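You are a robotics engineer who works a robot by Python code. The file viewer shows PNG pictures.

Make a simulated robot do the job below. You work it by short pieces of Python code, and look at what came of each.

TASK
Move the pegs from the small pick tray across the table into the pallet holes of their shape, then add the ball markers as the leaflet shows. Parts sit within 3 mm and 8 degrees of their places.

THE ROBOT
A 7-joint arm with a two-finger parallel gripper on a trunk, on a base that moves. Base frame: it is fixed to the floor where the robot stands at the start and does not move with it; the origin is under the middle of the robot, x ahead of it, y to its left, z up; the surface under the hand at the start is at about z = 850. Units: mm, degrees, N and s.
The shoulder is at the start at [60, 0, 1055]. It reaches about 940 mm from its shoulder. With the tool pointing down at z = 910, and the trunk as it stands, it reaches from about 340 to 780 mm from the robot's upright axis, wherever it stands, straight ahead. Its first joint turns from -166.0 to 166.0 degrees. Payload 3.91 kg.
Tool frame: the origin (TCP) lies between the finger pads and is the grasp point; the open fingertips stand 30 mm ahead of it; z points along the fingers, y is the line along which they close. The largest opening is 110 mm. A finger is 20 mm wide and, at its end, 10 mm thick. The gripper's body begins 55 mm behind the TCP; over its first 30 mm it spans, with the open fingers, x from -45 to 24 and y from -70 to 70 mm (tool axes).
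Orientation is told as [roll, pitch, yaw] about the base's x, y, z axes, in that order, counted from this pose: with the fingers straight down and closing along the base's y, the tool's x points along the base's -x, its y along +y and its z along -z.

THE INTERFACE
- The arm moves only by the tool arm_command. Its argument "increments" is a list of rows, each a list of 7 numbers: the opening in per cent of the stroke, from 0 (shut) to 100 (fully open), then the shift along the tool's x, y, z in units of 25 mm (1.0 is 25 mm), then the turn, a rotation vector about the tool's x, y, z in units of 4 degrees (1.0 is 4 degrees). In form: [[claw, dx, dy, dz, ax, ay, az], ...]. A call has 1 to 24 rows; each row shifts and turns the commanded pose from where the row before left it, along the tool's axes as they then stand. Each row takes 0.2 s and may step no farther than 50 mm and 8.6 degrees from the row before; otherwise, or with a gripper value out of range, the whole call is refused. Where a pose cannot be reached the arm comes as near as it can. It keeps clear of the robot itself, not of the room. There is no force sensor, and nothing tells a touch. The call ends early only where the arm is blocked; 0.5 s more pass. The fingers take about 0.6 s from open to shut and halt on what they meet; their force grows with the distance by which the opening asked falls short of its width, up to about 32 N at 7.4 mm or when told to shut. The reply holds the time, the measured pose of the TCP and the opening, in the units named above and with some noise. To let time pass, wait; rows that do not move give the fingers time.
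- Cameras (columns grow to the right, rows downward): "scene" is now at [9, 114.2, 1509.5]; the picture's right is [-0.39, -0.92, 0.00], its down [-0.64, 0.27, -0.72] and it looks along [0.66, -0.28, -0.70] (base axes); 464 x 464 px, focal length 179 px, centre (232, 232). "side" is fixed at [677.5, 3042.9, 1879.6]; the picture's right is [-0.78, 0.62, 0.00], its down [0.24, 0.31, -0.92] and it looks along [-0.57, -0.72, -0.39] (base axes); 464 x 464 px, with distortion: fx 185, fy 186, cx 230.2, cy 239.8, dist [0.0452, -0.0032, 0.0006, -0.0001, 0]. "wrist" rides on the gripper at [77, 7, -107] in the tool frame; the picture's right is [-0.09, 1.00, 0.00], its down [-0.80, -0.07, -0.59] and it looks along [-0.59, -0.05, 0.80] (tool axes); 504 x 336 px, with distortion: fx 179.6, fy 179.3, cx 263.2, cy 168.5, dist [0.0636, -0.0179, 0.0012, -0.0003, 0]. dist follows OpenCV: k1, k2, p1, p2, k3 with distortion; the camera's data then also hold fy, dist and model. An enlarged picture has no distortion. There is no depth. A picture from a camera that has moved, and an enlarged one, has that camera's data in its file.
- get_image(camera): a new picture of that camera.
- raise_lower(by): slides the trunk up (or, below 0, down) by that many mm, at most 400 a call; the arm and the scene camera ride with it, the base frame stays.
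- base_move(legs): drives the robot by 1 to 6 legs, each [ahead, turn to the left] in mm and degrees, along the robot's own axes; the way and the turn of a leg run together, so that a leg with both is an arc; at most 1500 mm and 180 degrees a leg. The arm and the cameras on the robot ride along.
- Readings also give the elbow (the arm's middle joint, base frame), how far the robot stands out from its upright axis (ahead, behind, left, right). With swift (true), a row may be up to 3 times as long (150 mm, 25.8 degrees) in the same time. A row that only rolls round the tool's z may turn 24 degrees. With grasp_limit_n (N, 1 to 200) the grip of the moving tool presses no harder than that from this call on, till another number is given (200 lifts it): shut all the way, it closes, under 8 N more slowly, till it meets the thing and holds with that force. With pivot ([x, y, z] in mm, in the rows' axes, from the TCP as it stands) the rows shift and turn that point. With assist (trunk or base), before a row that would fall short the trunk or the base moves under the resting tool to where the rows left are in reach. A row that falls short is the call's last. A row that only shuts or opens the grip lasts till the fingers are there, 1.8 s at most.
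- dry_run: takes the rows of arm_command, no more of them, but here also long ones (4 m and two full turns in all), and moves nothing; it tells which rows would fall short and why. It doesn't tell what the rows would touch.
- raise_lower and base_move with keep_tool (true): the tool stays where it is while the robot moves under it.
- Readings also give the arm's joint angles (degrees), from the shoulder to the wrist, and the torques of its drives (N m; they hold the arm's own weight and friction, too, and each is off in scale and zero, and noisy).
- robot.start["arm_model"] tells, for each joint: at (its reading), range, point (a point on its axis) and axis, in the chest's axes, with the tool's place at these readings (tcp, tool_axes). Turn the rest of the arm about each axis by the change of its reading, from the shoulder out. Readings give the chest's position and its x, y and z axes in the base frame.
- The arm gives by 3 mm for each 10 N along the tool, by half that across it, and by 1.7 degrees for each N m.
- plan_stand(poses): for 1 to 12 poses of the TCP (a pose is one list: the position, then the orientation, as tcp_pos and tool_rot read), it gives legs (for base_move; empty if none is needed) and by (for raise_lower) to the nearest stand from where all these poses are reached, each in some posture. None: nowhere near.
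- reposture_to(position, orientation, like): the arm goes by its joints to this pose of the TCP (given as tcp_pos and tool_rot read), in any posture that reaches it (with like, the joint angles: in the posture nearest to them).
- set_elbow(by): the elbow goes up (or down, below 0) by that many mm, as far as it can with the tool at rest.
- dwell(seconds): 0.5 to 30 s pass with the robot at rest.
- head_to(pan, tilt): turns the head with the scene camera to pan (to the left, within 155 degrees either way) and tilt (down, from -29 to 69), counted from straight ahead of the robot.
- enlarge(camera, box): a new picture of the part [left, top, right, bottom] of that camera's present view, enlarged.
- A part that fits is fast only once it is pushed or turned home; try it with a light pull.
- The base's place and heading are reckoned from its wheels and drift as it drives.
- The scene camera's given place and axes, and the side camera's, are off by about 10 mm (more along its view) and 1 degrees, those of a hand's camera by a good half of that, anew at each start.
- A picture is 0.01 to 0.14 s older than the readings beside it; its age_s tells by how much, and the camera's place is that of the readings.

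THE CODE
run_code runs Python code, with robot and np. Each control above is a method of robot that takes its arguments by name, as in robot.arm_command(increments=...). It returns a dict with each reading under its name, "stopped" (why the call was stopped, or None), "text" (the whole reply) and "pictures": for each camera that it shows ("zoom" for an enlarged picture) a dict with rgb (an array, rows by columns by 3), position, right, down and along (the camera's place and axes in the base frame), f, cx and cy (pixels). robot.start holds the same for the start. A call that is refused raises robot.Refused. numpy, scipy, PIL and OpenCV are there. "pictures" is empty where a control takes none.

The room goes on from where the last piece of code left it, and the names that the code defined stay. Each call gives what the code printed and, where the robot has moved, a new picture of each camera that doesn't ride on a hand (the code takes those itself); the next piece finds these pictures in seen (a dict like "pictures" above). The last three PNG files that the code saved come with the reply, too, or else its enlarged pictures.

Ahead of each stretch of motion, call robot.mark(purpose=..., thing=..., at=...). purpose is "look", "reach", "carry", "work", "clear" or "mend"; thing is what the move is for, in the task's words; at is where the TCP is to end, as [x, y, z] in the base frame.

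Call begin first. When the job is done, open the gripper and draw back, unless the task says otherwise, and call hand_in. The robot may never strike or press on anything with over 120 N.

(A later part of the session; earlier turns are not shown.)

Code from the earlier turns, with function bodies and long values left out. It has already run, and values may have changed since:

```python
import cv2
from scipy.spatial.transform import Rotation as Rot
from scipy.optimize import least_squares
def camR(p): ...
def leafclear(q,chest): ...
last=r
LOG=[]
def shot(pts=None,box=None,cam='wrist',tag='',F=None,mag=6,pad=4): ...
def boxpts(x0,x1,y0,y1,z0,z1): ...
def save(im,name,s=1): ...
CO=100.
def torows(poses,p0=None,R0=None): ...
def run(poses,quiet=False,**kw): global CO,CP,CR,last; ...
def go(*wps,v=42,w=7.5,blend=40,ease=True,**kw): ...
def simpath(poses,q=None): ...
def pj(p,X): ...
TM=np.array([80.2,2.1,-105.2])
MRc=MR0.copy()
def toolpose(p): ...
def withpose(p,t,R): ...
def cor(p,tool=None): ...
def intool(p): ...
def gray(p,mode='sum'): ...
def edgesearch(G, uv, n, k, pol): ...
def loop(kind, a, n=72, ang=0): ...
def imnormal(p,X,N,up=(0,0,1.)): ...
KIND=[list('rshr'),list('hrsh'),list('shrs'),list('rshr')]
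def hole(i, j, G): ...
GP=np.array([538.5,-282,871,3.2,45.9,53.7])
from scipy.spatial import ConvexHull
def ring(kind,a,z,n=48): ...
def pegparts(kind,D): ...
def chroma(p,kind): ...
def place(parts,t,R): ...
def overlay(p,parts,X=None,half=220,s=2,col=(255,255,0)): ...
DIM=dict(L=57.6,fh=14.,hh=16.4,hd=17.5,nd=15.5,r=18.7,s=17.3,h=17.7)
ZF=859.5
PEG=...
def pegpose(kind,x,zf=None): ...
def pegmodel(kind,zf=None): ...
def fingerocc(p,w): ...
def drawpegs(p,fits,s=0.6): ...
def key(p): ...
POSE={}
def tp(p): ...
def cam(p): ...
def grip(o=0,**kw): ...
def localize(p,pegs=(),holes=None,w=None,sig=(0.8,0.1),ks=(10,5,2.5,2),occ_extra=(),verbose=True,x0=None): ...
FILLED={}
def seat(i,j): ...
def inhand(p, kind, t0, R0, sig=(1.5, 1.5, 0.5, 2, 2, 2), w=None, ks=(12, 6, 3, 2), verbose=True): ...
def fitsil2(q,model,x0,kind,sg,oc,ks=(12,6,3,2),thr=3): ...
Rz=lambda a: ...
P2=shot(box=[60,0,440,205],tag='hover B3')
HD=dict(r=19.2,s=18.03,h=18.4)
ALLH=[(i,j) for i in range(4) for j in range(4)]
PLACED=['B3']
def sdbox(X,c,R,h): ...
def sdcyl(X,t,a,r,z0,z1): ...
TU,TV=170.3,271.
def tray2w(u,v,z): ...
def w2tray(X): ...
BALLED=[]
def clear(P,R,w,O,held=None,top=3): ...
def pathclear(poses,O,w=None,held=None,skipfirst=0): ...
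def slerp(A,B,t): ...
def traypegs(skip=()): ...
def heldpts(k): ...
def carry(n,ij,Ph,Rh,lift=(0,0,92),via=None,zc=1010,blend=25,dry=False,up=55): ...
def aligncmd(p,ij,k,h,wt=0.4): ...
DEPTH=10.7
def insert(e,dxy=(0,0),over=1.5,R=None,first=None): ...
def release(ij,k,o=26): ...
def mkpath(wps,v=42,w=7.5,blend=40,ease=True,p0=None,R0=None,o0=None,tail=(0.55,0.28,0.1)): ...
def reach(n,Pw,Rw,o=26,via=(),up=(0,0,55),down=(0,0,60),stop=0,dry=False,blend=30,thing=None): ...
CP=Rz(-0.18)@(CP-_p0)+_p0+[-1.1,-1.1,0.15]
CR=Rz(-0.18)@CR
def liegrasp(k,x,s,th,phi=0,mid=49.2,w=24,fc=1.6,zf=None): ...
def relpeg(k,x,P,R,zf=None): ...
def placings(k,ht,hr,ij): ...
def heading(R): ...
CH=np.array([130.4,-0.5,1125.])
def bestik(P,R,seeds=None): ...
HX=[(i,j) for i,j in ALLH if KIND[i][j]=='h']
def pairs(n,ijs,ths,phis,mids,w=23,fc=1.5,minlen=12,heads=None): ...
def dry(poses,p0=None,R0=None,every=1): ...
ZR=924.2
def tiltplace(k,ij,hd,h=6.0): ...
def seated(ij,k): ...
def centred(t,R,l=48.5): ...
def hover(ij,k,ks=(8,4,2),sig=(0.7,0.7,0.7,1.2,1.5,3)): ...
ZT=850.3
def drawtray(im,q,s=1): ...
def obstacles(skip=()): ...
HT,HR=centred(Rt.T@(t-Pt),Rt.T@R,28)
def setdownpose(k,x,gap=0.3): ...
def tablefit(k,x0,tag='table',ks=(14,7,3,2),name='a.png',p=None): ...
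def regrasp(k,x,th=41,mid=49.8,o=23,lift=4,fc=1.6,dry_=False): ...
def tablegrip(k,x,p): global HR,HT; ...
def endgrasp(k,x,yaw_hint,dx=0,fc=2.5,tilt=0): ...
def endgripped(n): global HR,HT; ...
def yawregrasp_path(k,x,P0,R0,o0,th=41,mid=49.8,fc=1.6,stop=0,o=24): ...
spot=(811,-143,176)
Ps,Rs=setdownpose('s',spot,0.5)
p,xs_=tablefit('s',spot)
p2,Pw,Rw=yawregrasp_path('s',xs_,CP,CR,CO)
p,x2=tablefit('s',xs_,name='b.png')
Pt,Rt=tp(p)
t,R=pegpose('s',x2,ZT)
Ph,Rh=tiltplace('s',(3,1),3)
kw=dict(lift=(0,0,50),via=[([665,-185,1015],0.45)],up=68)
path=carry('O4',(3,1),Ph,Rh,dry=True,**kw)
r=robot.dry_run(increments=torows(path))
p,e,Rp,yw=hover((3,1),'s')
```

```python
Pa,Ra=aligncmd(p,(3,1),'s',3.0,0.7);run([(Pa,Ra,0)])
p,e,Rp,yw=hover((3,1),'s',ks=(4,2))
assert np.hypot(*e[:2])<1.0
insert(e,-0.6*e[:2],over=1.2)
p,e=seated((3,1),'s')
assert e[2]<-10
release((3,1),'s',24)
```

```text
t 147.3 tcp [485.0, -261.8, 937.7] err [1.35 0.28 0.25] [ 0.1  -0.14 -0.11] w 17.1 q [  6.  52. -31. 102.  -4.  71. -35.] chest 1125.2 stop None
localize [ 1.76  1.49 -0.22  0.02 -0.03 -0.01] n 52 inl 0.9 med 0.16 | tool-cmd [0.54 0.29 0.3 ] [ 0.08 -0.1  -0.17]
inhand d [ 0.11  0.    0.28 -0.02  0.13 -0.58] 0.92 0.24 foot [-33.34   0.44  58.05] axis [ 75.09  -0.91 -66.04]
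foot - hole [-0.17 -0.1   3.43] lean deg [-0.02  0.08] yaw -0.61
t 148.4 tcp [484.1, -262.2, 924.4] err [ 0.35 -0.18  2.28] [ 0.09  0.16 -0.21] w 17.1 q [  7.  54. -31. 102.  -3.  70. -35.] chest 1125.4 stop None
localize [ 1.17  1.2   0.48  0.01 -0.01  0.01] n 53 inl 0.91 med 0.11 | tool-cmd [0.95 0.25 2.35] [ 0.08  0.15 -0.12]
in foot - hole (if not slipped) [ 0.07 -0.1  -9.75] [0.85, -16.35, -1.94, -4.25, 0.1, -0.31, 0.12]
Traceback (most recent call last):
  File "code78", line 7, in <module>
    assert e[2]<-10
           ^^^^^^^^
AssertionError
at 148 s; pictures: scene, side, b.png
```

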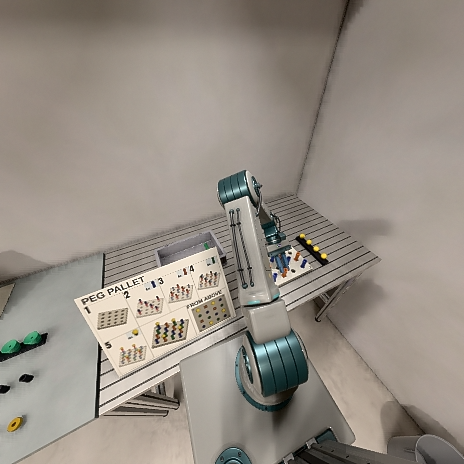

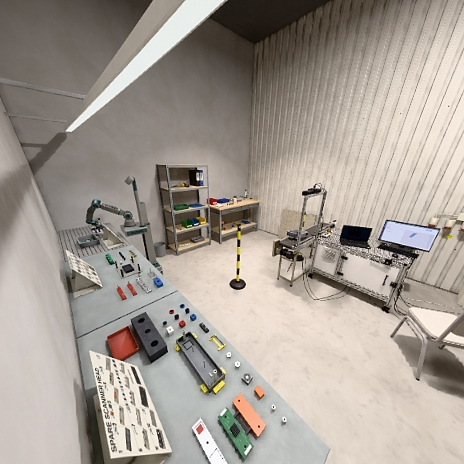

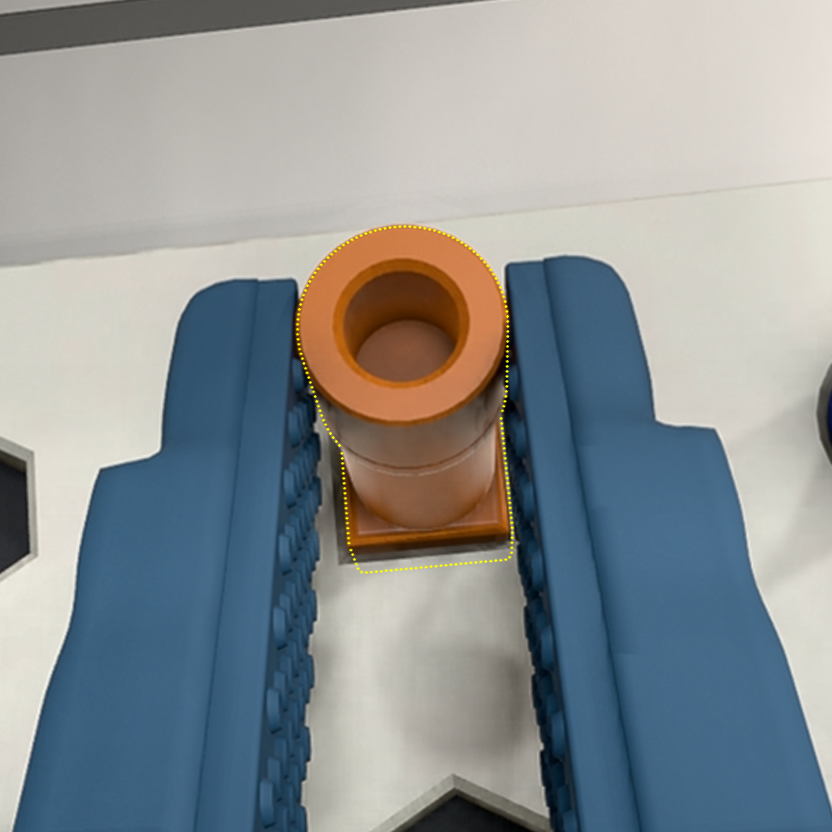

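```python
def L_(tag,i=-1): return [l for l in LOG if l.get('tag')==tag][i]
RP=Rz(GP[3]);PC=np.array([GP[0],GP[1],GP[2]])
def rimfeat(x,holes=ALLH):
    # x: top height over the hole edge, rim growth (r,s,h), outline (+x,-x,+y,-y)
    XS=[];NS=[];ID=[]
    for i,j in holes:
        k=KIND[i][j];X,N=loop(k,HD[k]+x[1+'rsh'.index(k)],48,GP[3]);XS.append(X+hole(i,j,GP)+[0,0,x[0]]);NS.append(N);ID+=[0]*len(X)
    t=np.linspace(-.95,.95,60)
    for ax,sg,d in((0,1,x[4]),(0,-1,x[5]),(1,1,x[6]),(1,-1,x[7])):
        X=np.zeros((60,3));X[:,ax]=sg*d;X[:,1-ax]=t*(118 if ax==0 else 98);X[:,2]=x[0];N=np.zeros((60,3));N[:,ax]=sg;XS.append(X@RP.T+PC);NS.append(N@RP.T);ID+=[1]*60
    return np.vstack(XS),np.vstack(NS),np.array(ID)
def occmask(p,q,uv,w,filled,held=None,m=4):
    hs=[ConvexHull(pj(intool(p),X)) for X in [np.array(boxpts(-10.5,10.5,s*(w/2-.3),s*(w/2+t),z0,z1)) for s in(-1,1) for t,z0,z1 in((10.5,0,30.5),(17,-45,9))]+[np.array(boxpts(-24,24,-70,70,-70,-53))]+([held] if held is not None else [])]
    for ij,kd in filled.items():
        t,R=seat(*ij);X=np.vstack([ring(kd,DIM[kd]+.4,DEPTH+1),ring(kd,DIM[kd]+.4,13.6),ring('r',20,57.5)]+([ring('r',28,57.5+12),ring('r',28,57.5+36)] if ij in BALLED else []))@R.T+t
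        if ((X-q['position'])@camR(q))[:,2].min()>20:hs.append(ConvexHull(pj(q,X)))
    ok=np.ones(len(uv),bool)
    for h in hs:ok&=(uv@h.equations[:,:2].T+h.equations[:,2]).max(1)>m
    return ok
blue={ij:'r' for ij in ALLH if KIND[ij[0]][ij[1]]=='r'}
cal=[(L_('hover (2, 3)'),blue),(L_('hover (1, 2)'),{**blue,(2,3):'s'}),(L_('hover (0, 1)'),{**blue,(2,3):'s',(1,2):'s'}),(P2,{}),(L_('hover (0, 0)'),{(0,3):'r'}),(L_('hover (3, 3)'),blue)]
for p_,fl in cal:
    F1_=dict(FILLED);FILLED.clear();FILLED.update(fl);localize(p_,holes=ALLH,w=17,verbose=False,x0=POSE[key(p_)],ks=(4,2),occ_extra=[np.array(boxpts(-50,25,-11,11,10,75))]);FILLED.clear();FILLED.update(F1_)
x=np.array([1.2,2.3,2.3,2.3,98,98,118,118.])
for k in (10,6,3,2):
    dat=[];X,N,ID=rimfeat(x)
    for p_,fl in cal:
        q=cam(p_);fr=((X-q['position'])@camR(q))[:,2]>30;uv,n=imnormal(q,X,N);G=gray(p_,'sum')
        d0,s0=edgesearch(G,uv,n,min(k,2.5),1);d1,s1=edgesearch(G,uv,n,k,0);d=np.where(ID==0,d0,d1);s=np.where(ID==0,s0,s1)
        dat.append((q,n,uv+n*d[:,None],fr&(s>2)&occmask(p_,q,uv,17,fl,np.array(boxpts(-50,25,-11,11,10,75)))))
    f=lambda y:np.concatenate([((pj(q,rimfeat(y)[0])-tg)*n).sum(1)[ok] for q,n,tg,ok in dat])
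    x=least_squares(f,x,loss='cauchy',f_scale=0.6).x;print(x,len(f(x)),np.median(abs(f(x))))
RIMX=x
q=cam(cal[0][0]);im=q['rgb'].copy()
for u,v in pj(q,rimfeat(x)[0])[dat[0][3]]:cv2.circle(im,(int(u*16),int(v*16)),14,(255,0,0),-1,cv2.LINE_AA,4)
save(im[150:,750:2050],'a.png')
```

```text
[  1.21   2.71   2.44   2.48  97.23  97.27 117.29 117.2 ] 2979 0.24376779668298837
[  1.21   2.71   2.45   2.48  97.23  97.27 117.3  117.2 ] 3049 0.25812476196282813
[  1.21   2.71   2.45   2.48  97.23  97.27 117.31 117.2 ] 3052 0.2550867320147842
[  1.2    2.71   2.45   2.49  97.22  97.29 117.51 117.2 ] 3053 0.24085317538745343
at 148 s; pictures: a.png
```

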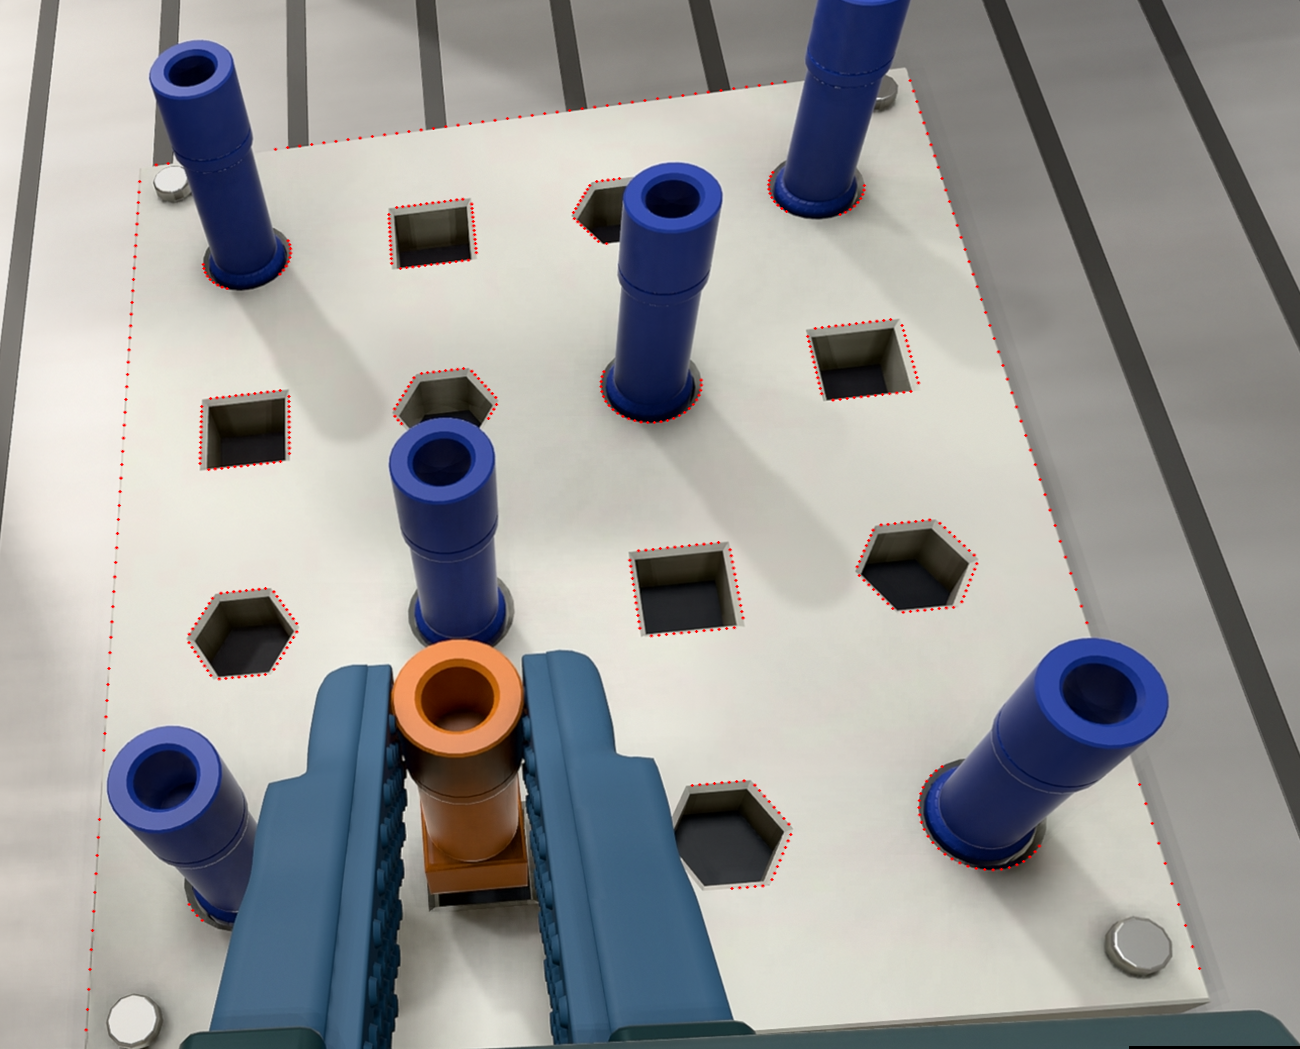

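```python
def locpallet(p,held=None,w=None,ks=(10,5,2.5,2),sig=(0.8,0.1),verbose=True):
    P0,R0=toolpose(p);w=last['gripper_width'] if w is None else w;x=np.zeros(6);sg=np.r_[[sig[0]]*3,[sig[1]]*3]
    x[:3]=np.clip((np.array(last['tcp_pos'])+P0)/2-P0,-1.5,1.5)
    def cm(x):
        R=Rot.from_rotvec(np.radians(x[3:])).as_matrix()@R0;return withpose(p,P0+x[:3]+R@TM,R@MRc)
    X,N,ID=rimfeat(RIMX);G=gray(p,'sum');GL=gray(p,'log')
    for ij in ALLH:
        if ij not in FILLED:
            k=KIND[ij[0]][ij[1]];a,b=loop(k,HD[k],48,GP[3]);X=np.vstack([X,a+hole(*ij,GP)]);N=np.vstack([N,b]);ID=np.r_[ID,[2]*len(a)]
    fr=((X-cm(x)['position'])@camR(cm(x)))[:,2]>30;X,N,ID=X[fr],N[fr],ID[fr]
    for k in ks:
        q=cm(x);uv,n=imnormal(q,X,N);d0,s0=edgesearch(G,uv,n,k,1);d1,s1=edgesearch(G,uv,n,k,0);d2,s2=edgesearch(GL,uv,n,k,1)
        d=np.choose(ID,[d0,d1,d2]);s=np.choose(ID,[s0,s1,s2]);ok=(s>2)&occmask(p,q,uv,w,FILLED,held)
        if k>6 and (ok&(ID>0)).sum()>60:ok&=ID>0
        tg=(uv+n*d[:,None])[ok];XX=X[ok];NN=n[ok];c=max(0.7,k/4);rr=lambda y:((pj(cm(y),XX)-tg)*NN).sum(1)
        def f(y):
            r=rr(y);return np.r_[np.sign(r)*np.sqrt(np.log1p((r/c)**2))*0.6,y/sg]
        x=least_squares(f,x).x
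    POSE[key(p)]=x;r=rr(x)
    if verbose:print('locpallet',x,'n',len(r),'inl',round((abs(r)<1).mean(),2),'med',round(np.median(abs(r)),2),'| tool-cmd',tp(p)[0]-CP,np.degrees(Rot.from_matrix(tp(p)[1]@CR.T).as_rotvec()))
    return tp(p)
def report(p,ij,kind,sig=(0.7,0.7,0.4,0.8,0.8,1.5),ks=(4,3,2)):
    global HT,HR
    Pt,Rt=locpallet(p,heldpts(kind))
    HT,HR=inhand(p,kind,HT,HR,sig=sig,ks=ks)
    e=Pt+Rt@HT-hole(*ij,GP);Rp=Rt@HR
    yaw=np.degrees(np.arctan2(Rp[1,0],Rp[0,0]))-GP[3]-(90 if kind=='h' else 0);per={'r':360,'s':90,'h':60}[kind];yaw=(yaw+per/2)%per-per/2
    print('foot - hole',e,'lean deg',np.degrees(Rp[:2,2]),'yaw',round(yaw,2));return e,Rp,yaw
def depthnow(ij,kind,tag):
    p=shot(box=[60,0,440,205],tag=tag);Pt,Rt=locpallet(p,heldpts(kind))
    e=Pt+Rt@HT-hole(*ij,GP);print(tag,'foot - hole (if not slipped)',e,last['joint torques']);return p,e
p,e=seated((3,1),'s')
```

```text
locpallet [ 1.25  1.14  0.7   0.07 -0.03 -0.05] n 272 inl 0.94 med 0.17 | tool-cmd [1.03 0.2  2.57] [ 0.15  0.13 -0.19]
in foot - hole (if not slipped) [ 0.17 -0.05 -9.55] [0.85, -16.35, -1.94, -4.25, 0.1, -0.31, 0.12]
at 148 s; pictures: b.png
```

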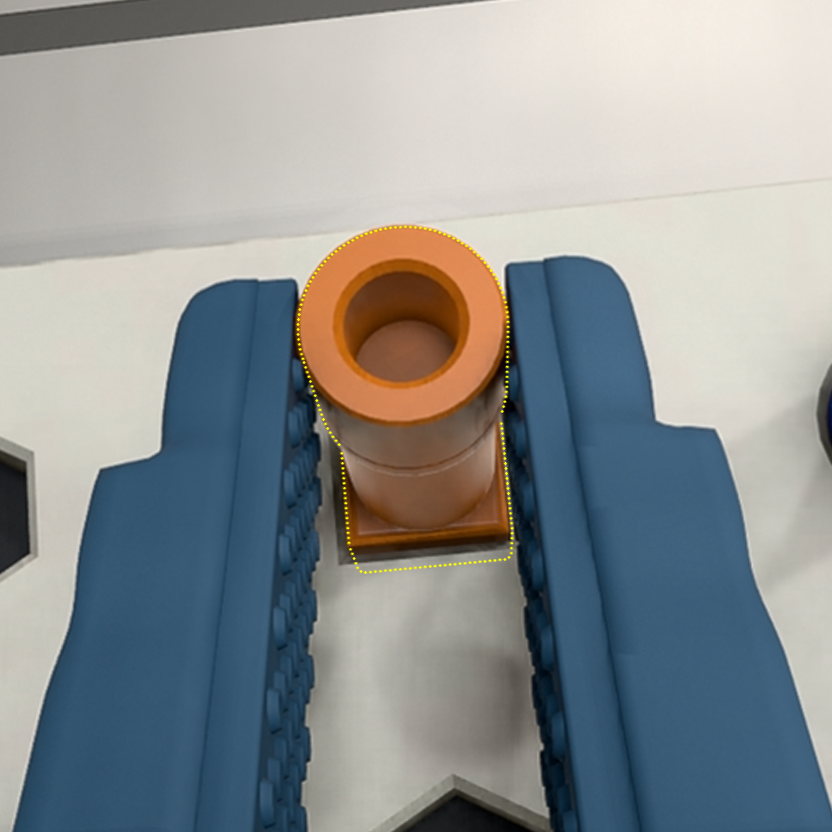

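```python
release((3,1),'s',24)
def fitseated(p,ij,name=None):
    k=KIND[ij[0]][ij[1]];t,R=seat(*ij);PP=pegparts(k,DIM);chroma(p,k);p['tool']=tp(p)
    def model(x):
        Rr=Rot.from_rotvec(np.radians([x[1],x[2],x[3]])).as_matrix()@R;parts=place(PP,t+[0,0,x[0]],Rr)
        for X in parts:X[:,2]=np.maximum(X[:,2],GP[2]+1.0)
        return parts
    x,g,m=fitsil2(cam(p),model,np.zeros(4),k,np.array([2,2,2,2.]),fingerocc(p,last['gripper_width']),(8,4,2))
    if name:save(overlay(cam(p),model(x),half=200,s=2),name)
    return x,g,m
p=shot(box=[60,0,440,205],tag='released');locpallet(p)
for ij in((3,1),(3,0),(2,0),(2,2)):print(ij,fitseated(p,ij,'b.png' if ij==(3,1) else None))
for ij in HX:FILLED[ij]='h'
spot=(811,-143,176)
for th in (26,41,45):
    P,R,c=liegrasp('h',spot,1,th,0,50,25,1.5,ZT);ht,hr=relpeg('h',spot,P,R,ZT);print('th',th,c)
    for ij in HX:
        O=obstacles([ij])
        for Pp,Rp,_ in placings('h',ht,hr,ij):
            cl=clear(Pp,Rp,24,O,top=1)[0]
            if cl[0]<3:continue
            q,e,m=bestik(Pp,Rp)
            if e<1 and m>6:print('   ',ij,heading(Rp),cl,q.round(0),round(m),leafclear(q,CH).round(0))
for ij in HX:del FILLED[ij]
```

```text
t 149.0 tcp [484.4, -262.3, 921.7] err [ 0.65 -0.28 -0.42] [ 0.09  0.16 -0.21] w 26.0 q [  7.  54. -31. 101.  -3.  70. -35.] chest 1125.1 stop None
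locpallet [ 2.41 -0.29  1.05  0.12 -0.02  0.03] n 252 inl 0.91 med 0.2 | tool-cmd [1.03 0.15 0.24] [ 0.16  0.16 -0.22]
(3, 1) (array([ 0.36,  0.22, -0.18, -1.81]), 0.7, 0.29)
(3, 0) (array([ 0.13,  0.21, -0.21,  0.02]), 0.62, 0.37)
(2, 0) (array([-0.17, -0.18,  0.06, -0.19]), 0.54, 0.2)
(2, 2) (array([-0.22,  0.  , -0.24, -0.01]), 0.38, 0.14)
th 26 (np.float64(3.4), np.float64(18.8))
    (0, 2) -87 (5.4, 'finger', (0, 3)) [ 53.  73.   5.  57.  30. 105.  30.] 10 [218. 287. 357. 388.]
    (0, 2) 33 (10.8, 'finger', (0, 1)) [ 15.  65.  -6.  74. -40.  89. -33.] 26 [ 99. 105. 263. 270.]
    (3, 2) -147 (10.8, 'finger', (3, 3)) [ 72.  50.  -5. 115.  67.  73.  13.] 32 [253. 399. 310. 362.]
    (3, 2) -87 (5.4, 'finger', (3, 3)) [63. 63.  2. 80. 21. 98. 17.] 17 [247. 352. 343. 385.]
th 41 (np.float64(1.1), np.float64(15.0))
    (0, 2) 93 (10.5, 'body', (0, 0)) [ 23.  42.   5. 121. -97.  48. -24.] 26 [207.  82.  96. 240.]
    (0, 2) -87 (12.6, 'finger', (0, 3)) [50. 63.  2. 68. 26. 90. 28.] 25 [224. 287. 344. 351.]
    (0, 2) -27 (10.8, 'finger', (0, 3)) [ 34.  71.  -0.  50.  -6. 107.  -7.] 8 [156. 188. 329. 327.]
    (0, 2) 33 (10.8, 'finger', (0, 1)) [ 19.  57.  -3.  82. -37.  77. -34.] 38 [143. 139. 246. 273.]
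    (1, 0) -87 (10.5, 'body', (1, 2)) [47. 50.  2. 98. 30. 74. 22.] 41 [237. 274. 231. 240.]
    (1, 3) 93 (10.5, 'body', (1, 1)) [  30.   41.    3.  124. -108.   45.  -20.] 23 [224. 133. 139. 289.]
    (1, 3) -87 (14.3, 'finger', (0, 3)) [56. 66.  2. 62. 22. 95. 25.] 20 [233. 313. 389. 401.]
    (2, 1) 93 (12.6, 'finger', (2, 0)) [  22.   37.    8.  139. -106.   52.   -6.] 8 [223.  38.  33. 183.]
    (2, 1) -87 (10.5, 'body', (2, 3)) [54. 52.  1. 95. 24. 78. 19.] 37 [246. 316. 278. 293.]
    (3, 2) -147 (10.8, 'finger', (3, 3)) [ 79.  43.   8. 119.  56.  52.  24.] 28 [253. 394. 304. 339.]
    (3, 2) -87 (12.6, 'finger', (3, 3)) [60. 54.  1. 89. 19. 83. 16.] 32 [251. 351. 331. 351.]
th 45 (np.float64(0.5), np.float64(14.8))
    (0, 2) 93 (13.9, 'finger', (1, 2)) [ 25.  41.   7. 120. -94.  45. -28.] 27 [215.  93. 103. 250.]
    (0, 2) -87 (13.9, 'finger', (1, 2)) [49. 61.  1. 71. 25. 86. 28.] 29 [226. 288. 340. 341.]
    (0, 2) -27 (10.8, 'finger', (0, 3)) [ 34.  68.  -0.  56.  -5. 101.  -7.] 14 [163. 197. 325. 320.]
    (0, 2) 33 (10.8, 'finger', (0, 1)) [ 20.  56.  -2.  84. -36.  74. -35.] 41 [155. 148. 243. 274.]
    (1, 0) -87 (13.9, 'finger', (0, 0)) [ 46.  48.   1. 100.  29.  70.  22.] 45 [239. 269. 226. 229.]
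    (1, 3) 93 (13.9, 'finger', (0, 3)) [  32.   40.    4.  123. -105.   40.  -25.] 24 [231. 144. 149. 299.]
    (1, 3) -87 (13.9, 'finger', (0, 3)) [55. 63.  1. 66. 21. 91. 25.] 24 [235. 313. 385. 391.]
    (2, 1) 93 (13.9, 'finger', (1, 1)) [  24.   35.    7.  139. -105.   47.   -9.] 8 [231.  49.  44. 193.]
    (2, 1) -87 (13.9, 'finger', (1, 1)) [53. 50.  1. 97. 24. 74. 19.] 41 [247. 312. 274. 283.]
    (3, 2) -147 (10.8, 'finger', (3, 3)) [ 77.  41.   7. 120.  56.  49.  27.] 27 [253. 387. 302. 333.]
    (3, 2) -87 (13.9, 'finger', (2, 2)) [60. 52.  1. 92. 19. 78. 16.] 37 [251. 350. 328. 341.]
at 149 s; pictures: scene, side, b.png
```

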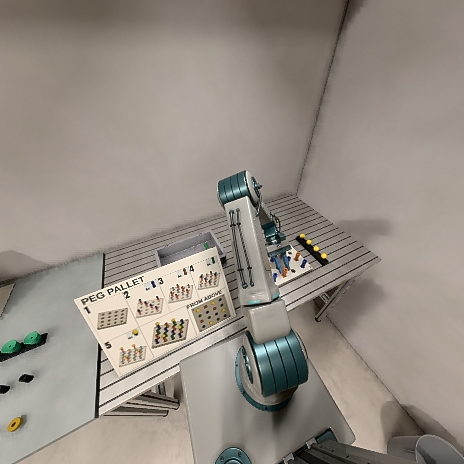

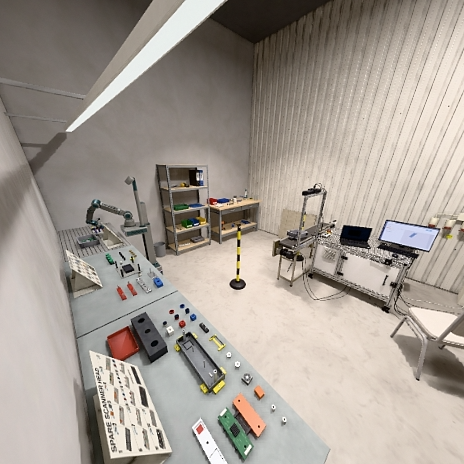

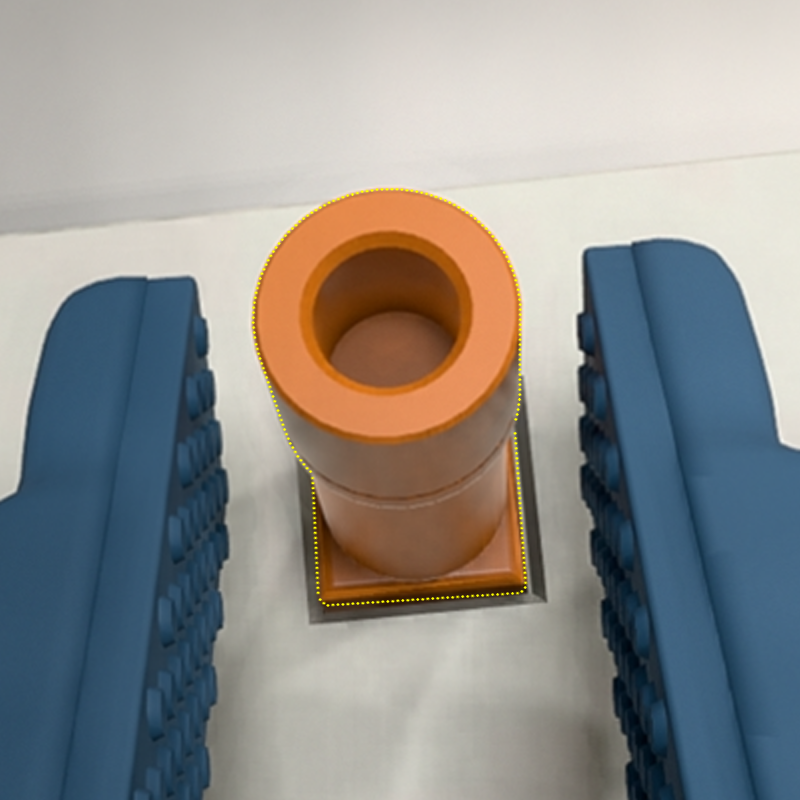

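```python
pairs('G1',[(0,2),(3,2)],(23,25,27),(0,2,-2),(49.2,48),w=24,heads=(33,-147))
pairs('G3',[(0,2),(3,2)],(22,25,28),(0,-3,3),(29,30),w=21,heads=(33,-147,-87))
GA=dict(s=1,th=25,phi=0,mid=49,w=24,fc=1.5)
Pw,Rw,c=liegrasp('h',PEG['G1'][1:],**GA);print(c,clear(Pw,Rw,24,obstacles(['G1','floor','table'])))
kw=dict(o=21.8,via=[([665,-130,1005],0.75)],up=(0,0,52),down=(0,8,95),stop=24)
path=reach('G1',Pw,Rw,dry=True,**kw);dry(path,every=2)
```

```text
G1 (0, 2) 5 (23, 2, 48, 18.5, (8.1, 'body', 'near wall'), (9.8, 'finger', (0, 1)), 35) [ 13.  67.  -7.  74. -42.  90. -33.]
G1 (3, 2) 2 (23, 2, 48, 18.5, (8.1, 'body', 'near wall'), (9.8, 'finger', (3, 3)), -145) [ 73.  53.  -5. 112.  65.  76.  13.]
G3 (0, 2) 3 (22, 0, 29, 21.4, (10.2, 'body', 'far wall'), (3.1, 'finger', (0, 3)), -87) [ 53.  78.   6.  52.  31. 109.  31.]
G3 (0, 2) 5 (22, 0, 30, 21.4, (10.2, 'body', 'far wall'), (7.1, 'finger', 'pallet'), 33) [ 14.  70.  -7.  71. -41.  92. -33.]
G3 (3, 2) 2 (22, 0, 30, 21.4, (10.2, 'body', 'far wall'), (7.1, 'finger', 'pallet'), -147) [ 74.  55.  -4. 113.  67.  76.  11.]
G3 (3, 2) 3 (22, 0, 29, 21.4, (10.2, 'body', 'far wall'), (3.1, 'finger', (3, 3)), -87) [ 63.  68.   3.  76.  22. 101.  16.]
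(np.float64(3.5), np.float64(19.4)) [(5.2, 'finger', 'right wall'), (7.1, 'finger', 'G2'), (7.8, 'body', 'near wall')]
sim: leaflet clearance [155.  91. 101. 167.] ikerr 0.0 q end [  21.   44.   15.  104.   23.   40. -119.] limit margin [143.  66. 115.  43. 141.  41.  53.]
path clearance [((3.9, 0), ('finger', (3, 1))), ((11.5, 20), ('finger', 'G1')), ((18.7, 0), ('body', (1, 1))), ((19.1, 20), ('finger', 'right wall')), ((19.4, 20), ('finger', 'G2')), ((21.0, 20), ('finger', 'G3'))]
21
dry: every row is in reach
at 149 s; pictures: scene, side
```

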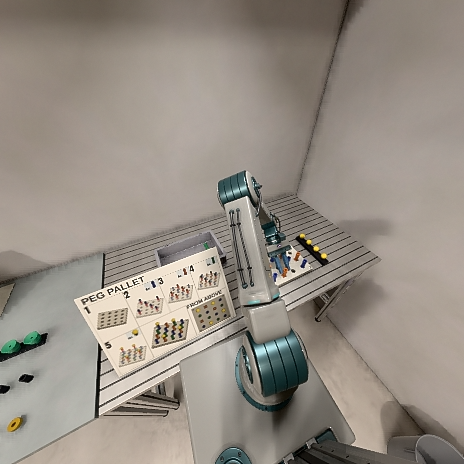

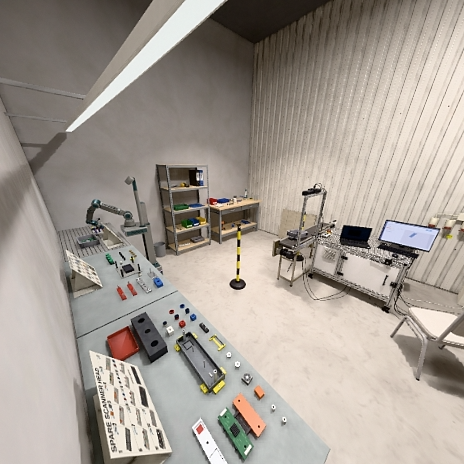

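```python
robot.mark(purpose='reach',thing='green peg',at=list(map(float,Pw)));run(path)
def wallocc(q):
    # rim-height boxes of the walls that stand between the camera and the floor
    u,v,_=w2tray(q['position']);out=[]
    for cond,(u0,u1,v0,v1) in((u<0,(-15,0,-15,TV+15)),(u>TU,(TU,TU+15,-15,TV+15)),(v<0,(-15,TU+15,-15,0)),(v>TV,(-15,TU+15,TV,TV+15))):
        if cond:
            X=np.array([tray2w(a,b,z) for a in np.linspace(u0,u1,12) for b in np.linspace(v0,v1,20) for z in(ZF,ZR)]);out.append(X[((X-q['position'])@camR(q))[:,2]>15])
    return out
def trayshot(tag,skip=(),box=(70,0,450,205),held=None):
    p=shot(box=list(box),tag=tag);q=cor(p);ns=[]
    for n in traypegs(skip):
        X=np.vstack(pegmodel(PEG[n][0])(PEG[n][1:]))
        if ((X-q['position'])@camR(q))[:,2].min()>25:ns.append(n)
    P0,R0=toolpose(p);oc=[(X-P0)@R0 for X in wallocc(q) if len(X)>4]+([held] if held is not None else [])
    try:localize(p,pegs=ns,occ_extra=oc)
    except Exception as ex:
        POSE[key(p)]=np.r_[(np.array(last['tcp_pos'])+CP-2*P0)/3,0,0,0];print('no features; tool-cmd',tp(p)[0]-CP)
    return p
def refit(p,n,update=True,ks=(12,6,3,2)):
    k=PEG[n][0];chroma(p,k);x0=np.array(PEG[n][1:],float);p['tool']=tp(p)
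    x,g,m=fitsil2(cam(p),pegmodel(k),x0,k,np.array([5,5,5.]),fingerocc(p,last['gripper_width'])+[X for X in wallocc(cam(p)) if len(X)>4],ks)
    print('refit',n,x-x0,g,m)
    if update and g>0.4:PEG[n][1:]=list(x)
def showtray(p,name='a.png',s=0.55):
    q=cam(p);d={n:pegmodel(PEG[n][0])(PEG[n][1:]) for n in traypegs()};d={n:v for n,v in d.items() if ((np.vstack(v)-q['position'])@camR(q))[:,2].min()>25}
    save(drawtray(drawpegs(q,d,s),q,s),name)
T=trayshot('hover G1');refit(T,'G1',update=False);showtray(T)
```

```text
t 153.5 tcp [691.5, -0.8, 917.2] err [ 0.97 -0.89  1.02] [-0.1   0.09 -0.12] w 23.9 q [  22.   44.   16.  104.   21.   40. -118.] chest 1125.3 stop None
localize [ 0.63  0.64  0.77  0.01 -0.01  0.  ] n 43 inl 1.0 med 0.24 | tool-cmd [ 0.68 -1.98  0.57] [-0.14  0.14 -0.2 ]
refit G1 [ 0.01 -0.02  0.17] 0.98 0.29
at 154 s; pictures: scene, side, a.png
```

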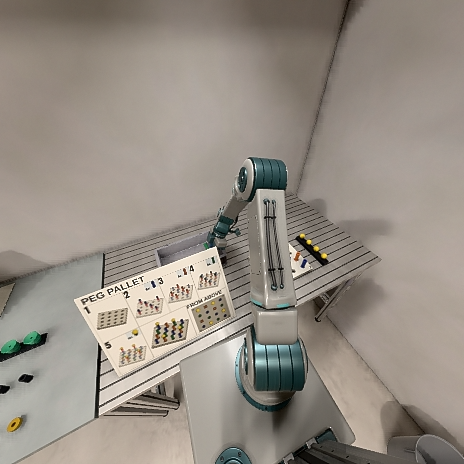

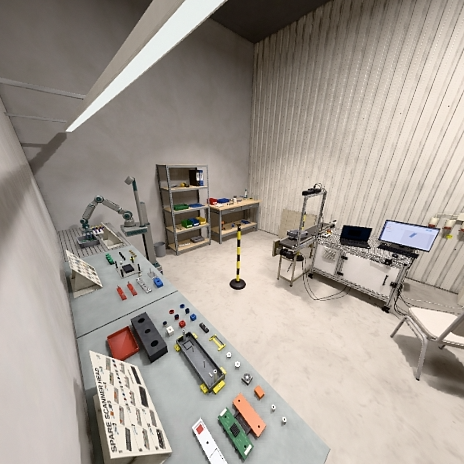

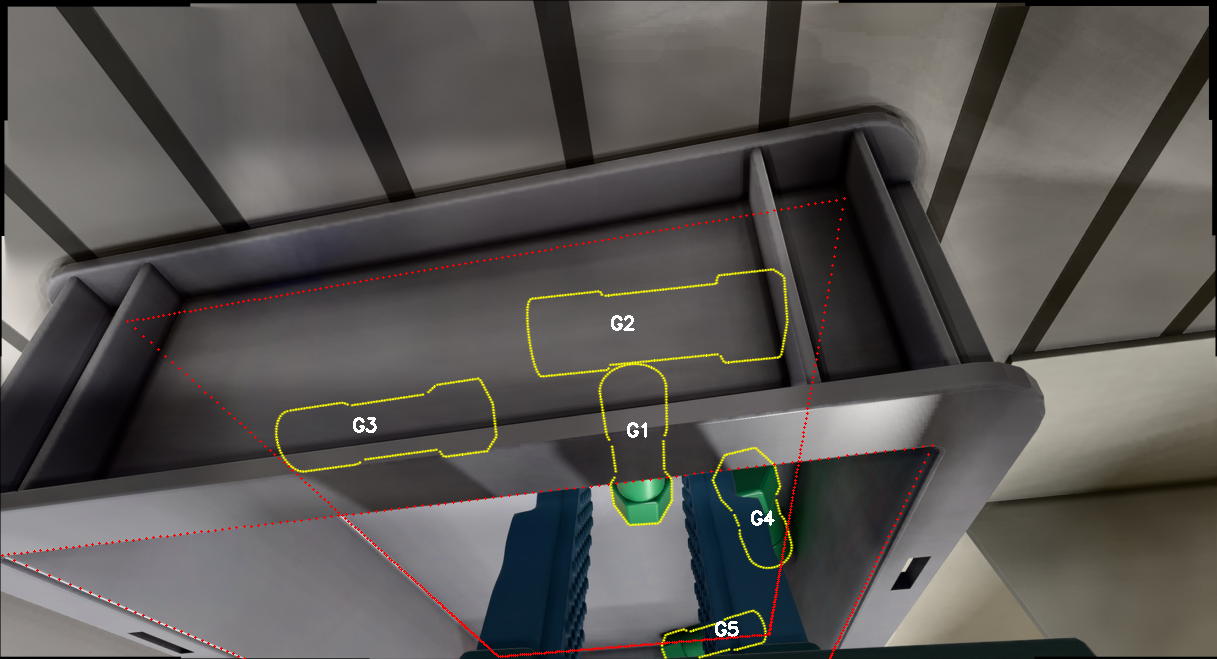

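```python
Pt,Rt=tp(T);d=Pt-CP
go((Pw-0.6*d+[0,0,0.3],Rw,CO),v=14)
assert last['tcp_pos'][2]-CP[2]<2.5
grip(0);assert 16<last['gripper_width']<18
t,R=pegpose('h',PEG['G1'][1:]);Pt=CP+0.7*d*[1,1,0]+[0,0,-0.3];HT,HR=centred(CR.T@(t-Pt),CR.T@R)
Ph,Rh=tiltplace('h',(0,2),33,h=7);print(np.degrees(Rot.from_matrix(CR.T@Rh).magnitude()))
kw=dict(lift=(0,6,88),via=[([675,-150,1008],0.6)],up=60)
path=carry('G1',(0,2),Ph,Rh,dry=True,**kw)
r=robot.dry_run(increments=torows(path));print(r['text']);assert 'every row' in r['text']
```

```text
t 154.6 tcp [689.9, -1.4, 893.6] err [-0.23 -0.67  1.37] [-0.2  -0.   -0.27] w 23.9 q [  21.   47.   15.  104.   22.   37. -120.] chest 1125.7 stop None
t 155.1 tcp [689.9, -1.4, 893.4] err [-0.23 -0.67  1.17] [ 0.2   0.   -0.17] w 17.0 q [  22.   47.   16.  104.   22.   37. -120.] chest 1125.7 stop None
heading 34 seated clearance [(10.2, 'finger', (0, 1)), (22.0, 'finger', (0, 3))]
103.40864195117243
sim: leaflet clearance [ 58.  63. 101. 166.] ikerr 0.0 q end [ -0.  69. -32.  75. -21.  83. -47.] limit margin [143.  49. 114.  43. 142.  31.  53.]
path clearance [((9.9, 18), ('peg', 'pallet')), ((14.4, 7), ('peg', 'right wall')), ((18.6, 18), ('finger', (0, 1))), ((20.6, 14), ('peg', (0, 1))), ((26.8, 17), ('peg', (1, 2))), ((29.3, 4), ('finger', 'right wall'))]
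20
every row is in reach
at 155 s; pictures: scene, side
```

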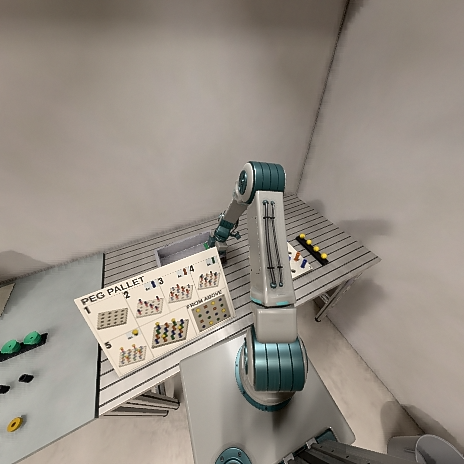

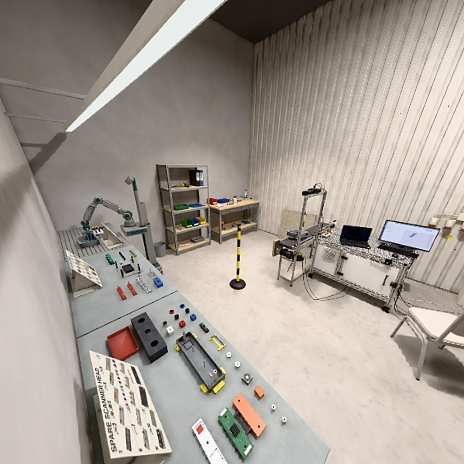

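```python
kw=dict(lift=(0,6,90),via=[([675,-150,1014],0.6)],up=60)
carry('G1',(0,2),Ph,Rh,**kw)
p,e,Rp,yw=hover((0,2),'h',ks=(20,12,6,3,2),sig=(1.5,1,1,2,2,5))
```

```text
sim: leaflet clearance [ 58.  64. 101. 165.] ikerr 0.0 q end [ -0.  69. -32.  75. -21.  83. -47.] limit margin [143.  49. 114.  43. 141.  30.  53.]
path clearance [((9.9, 18), ('peg', 'pallet')), ((18.6, 18), ('finger', (0, 1))), ((18.7, 7), ('peg', 'right wall')), ((22.1, 14), ('peg', (0, 1))), ((26.8, 17), ('peg', (1, 2))), ((29.5, 18), ('finger', (1, 2)))]
20
t 159.6 tcp [620.9, -295.7, 937.0] err [-2.22 -0.88  0.01] [ 0.11 -0.05 -0.01] w 17.0 q [ -0.  68. -32.  75. -22.  83. -47.] chest 1124.9 stop None
locpallet [ 0.96  0.04  0.18  0.04  0.01 -0.03] n 519 inl 0.91 med 0.2 | tool-cmd [-1.31 -0.3  -0.4 ] [ 0.15 -0.06 -0.07]
inhand d [-2.74  0.03 -0.04 -0.45  0.32 -1.52] 0.5 0.18 foot [-42.27  -0.28  49.14] axis [ 90.38   0.43 -42.78]
foot - hole [-3.59 -2.09  6.5 ] lean deg [-0.03  0.41] yaw -1.59
at 160 s; pictures: scene, side, b.png
```

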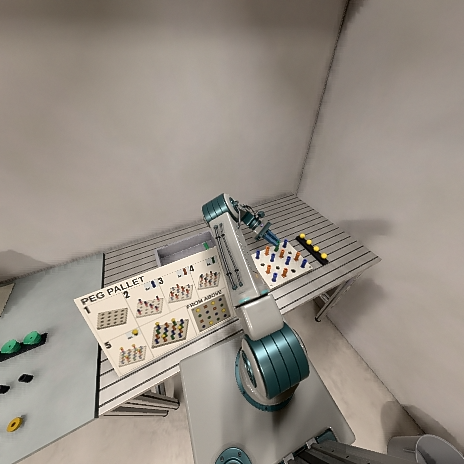

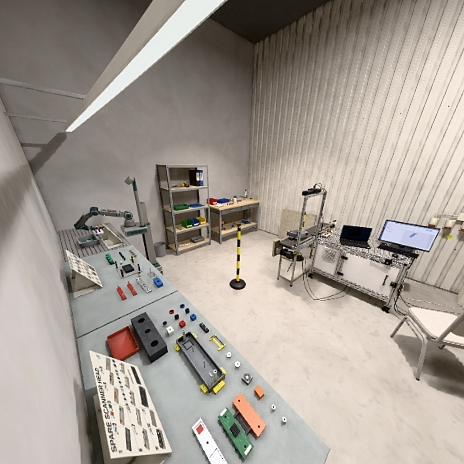

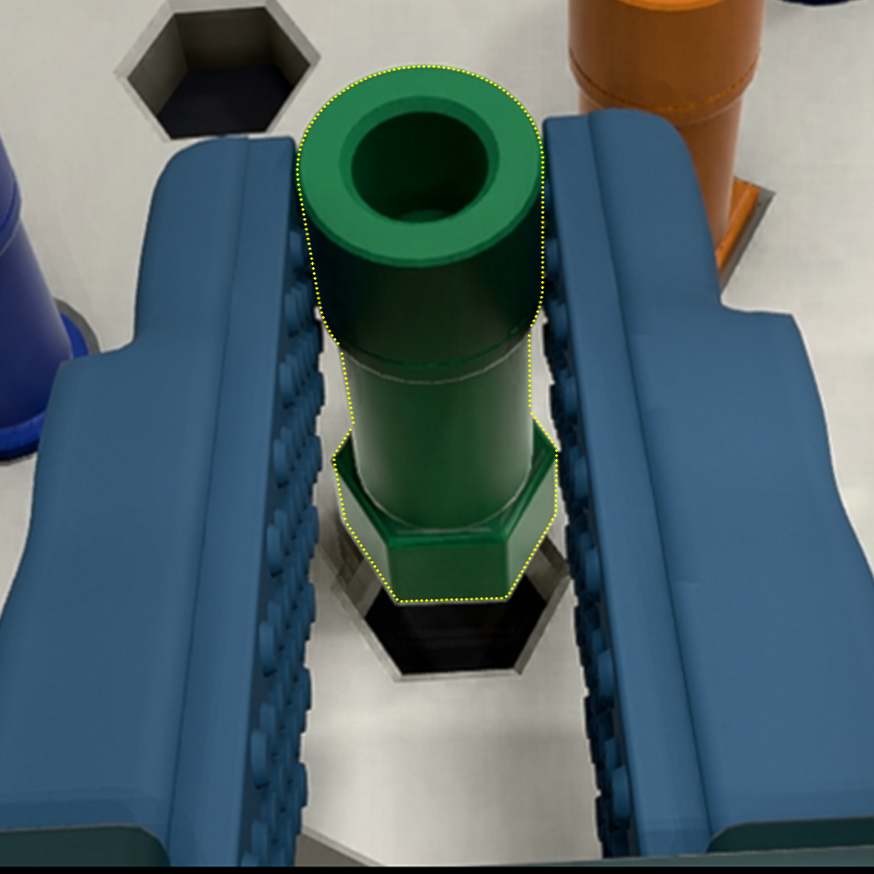

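```python
Pa,Ra=aligncmd(p,(0,2),'h',3.2,0.5);run([((CP+Pa)/2+[0,0,0.8],slerp(CR,Ra,0.5),0),(Pa,Ra,0)])
p,e,Rp,yw=hover((0,2),'h',ks=(4,2),sig=(0.3,0.3,0.3,0.5,0.5,2))
assert np.hypot(*e[:2])<1.1 and abs(yw)<1.5
insert(e,-0.6*e[:2],over=1.0)
p,e=seated((0,2),'h')
```

```text
t 160.4 tcp [624.5, -293.0, 933.1] err [-1.18 -0.3  -0.48] [ 0.14 -0.27 -0.05] w 17.0 q [ -1.  68. -32.  75. -22.  82. -47.] chest 1124.9 stop None
locpallet [ 1.12 -0.11  0.09  0.03  0.06 -0.09] n 526 inl 0.87 med 0.19 | tool-cmd [-0.45  0.29  0.08] [ 0.22 -0.27 -0.17]
inhand d [-0.04 -0.01 -0.05 -0.08 -0.06 -0.24] 0.54 0.23 foot [-42.32  -0.36  49.16] axis [ 90.43   0.57 -42.7 ]
foot - hole [0.44 0.5  3.33] lean deg [-0.3  -0.04] yaw -0.34
t 161.6 tcp [624.0, -292.8, 918.2] err [-1.41  0.2  -0.35] [ 0.06  0.29 -0.29] w 17.0 q [ -0.  70. -31.  74. -22.  82. -47.] chest 1124.9 stop None
locpallet [ 2.    1.   -0.05  0.05  0.03 -0.05] n 460 inl 0.92 med 0.16 | tool-cmd [-0.15 -0.16  0.23] [ 0.05  0.32 -0.39]
in foot - hole (if not slipped) [ -0.19  -0.35 -11.28] [-0.41, -22.54, -3.75, -6.46, -0.55, 0.17, 0.04]
at 162 s; pictures: scene, side, b.png
```

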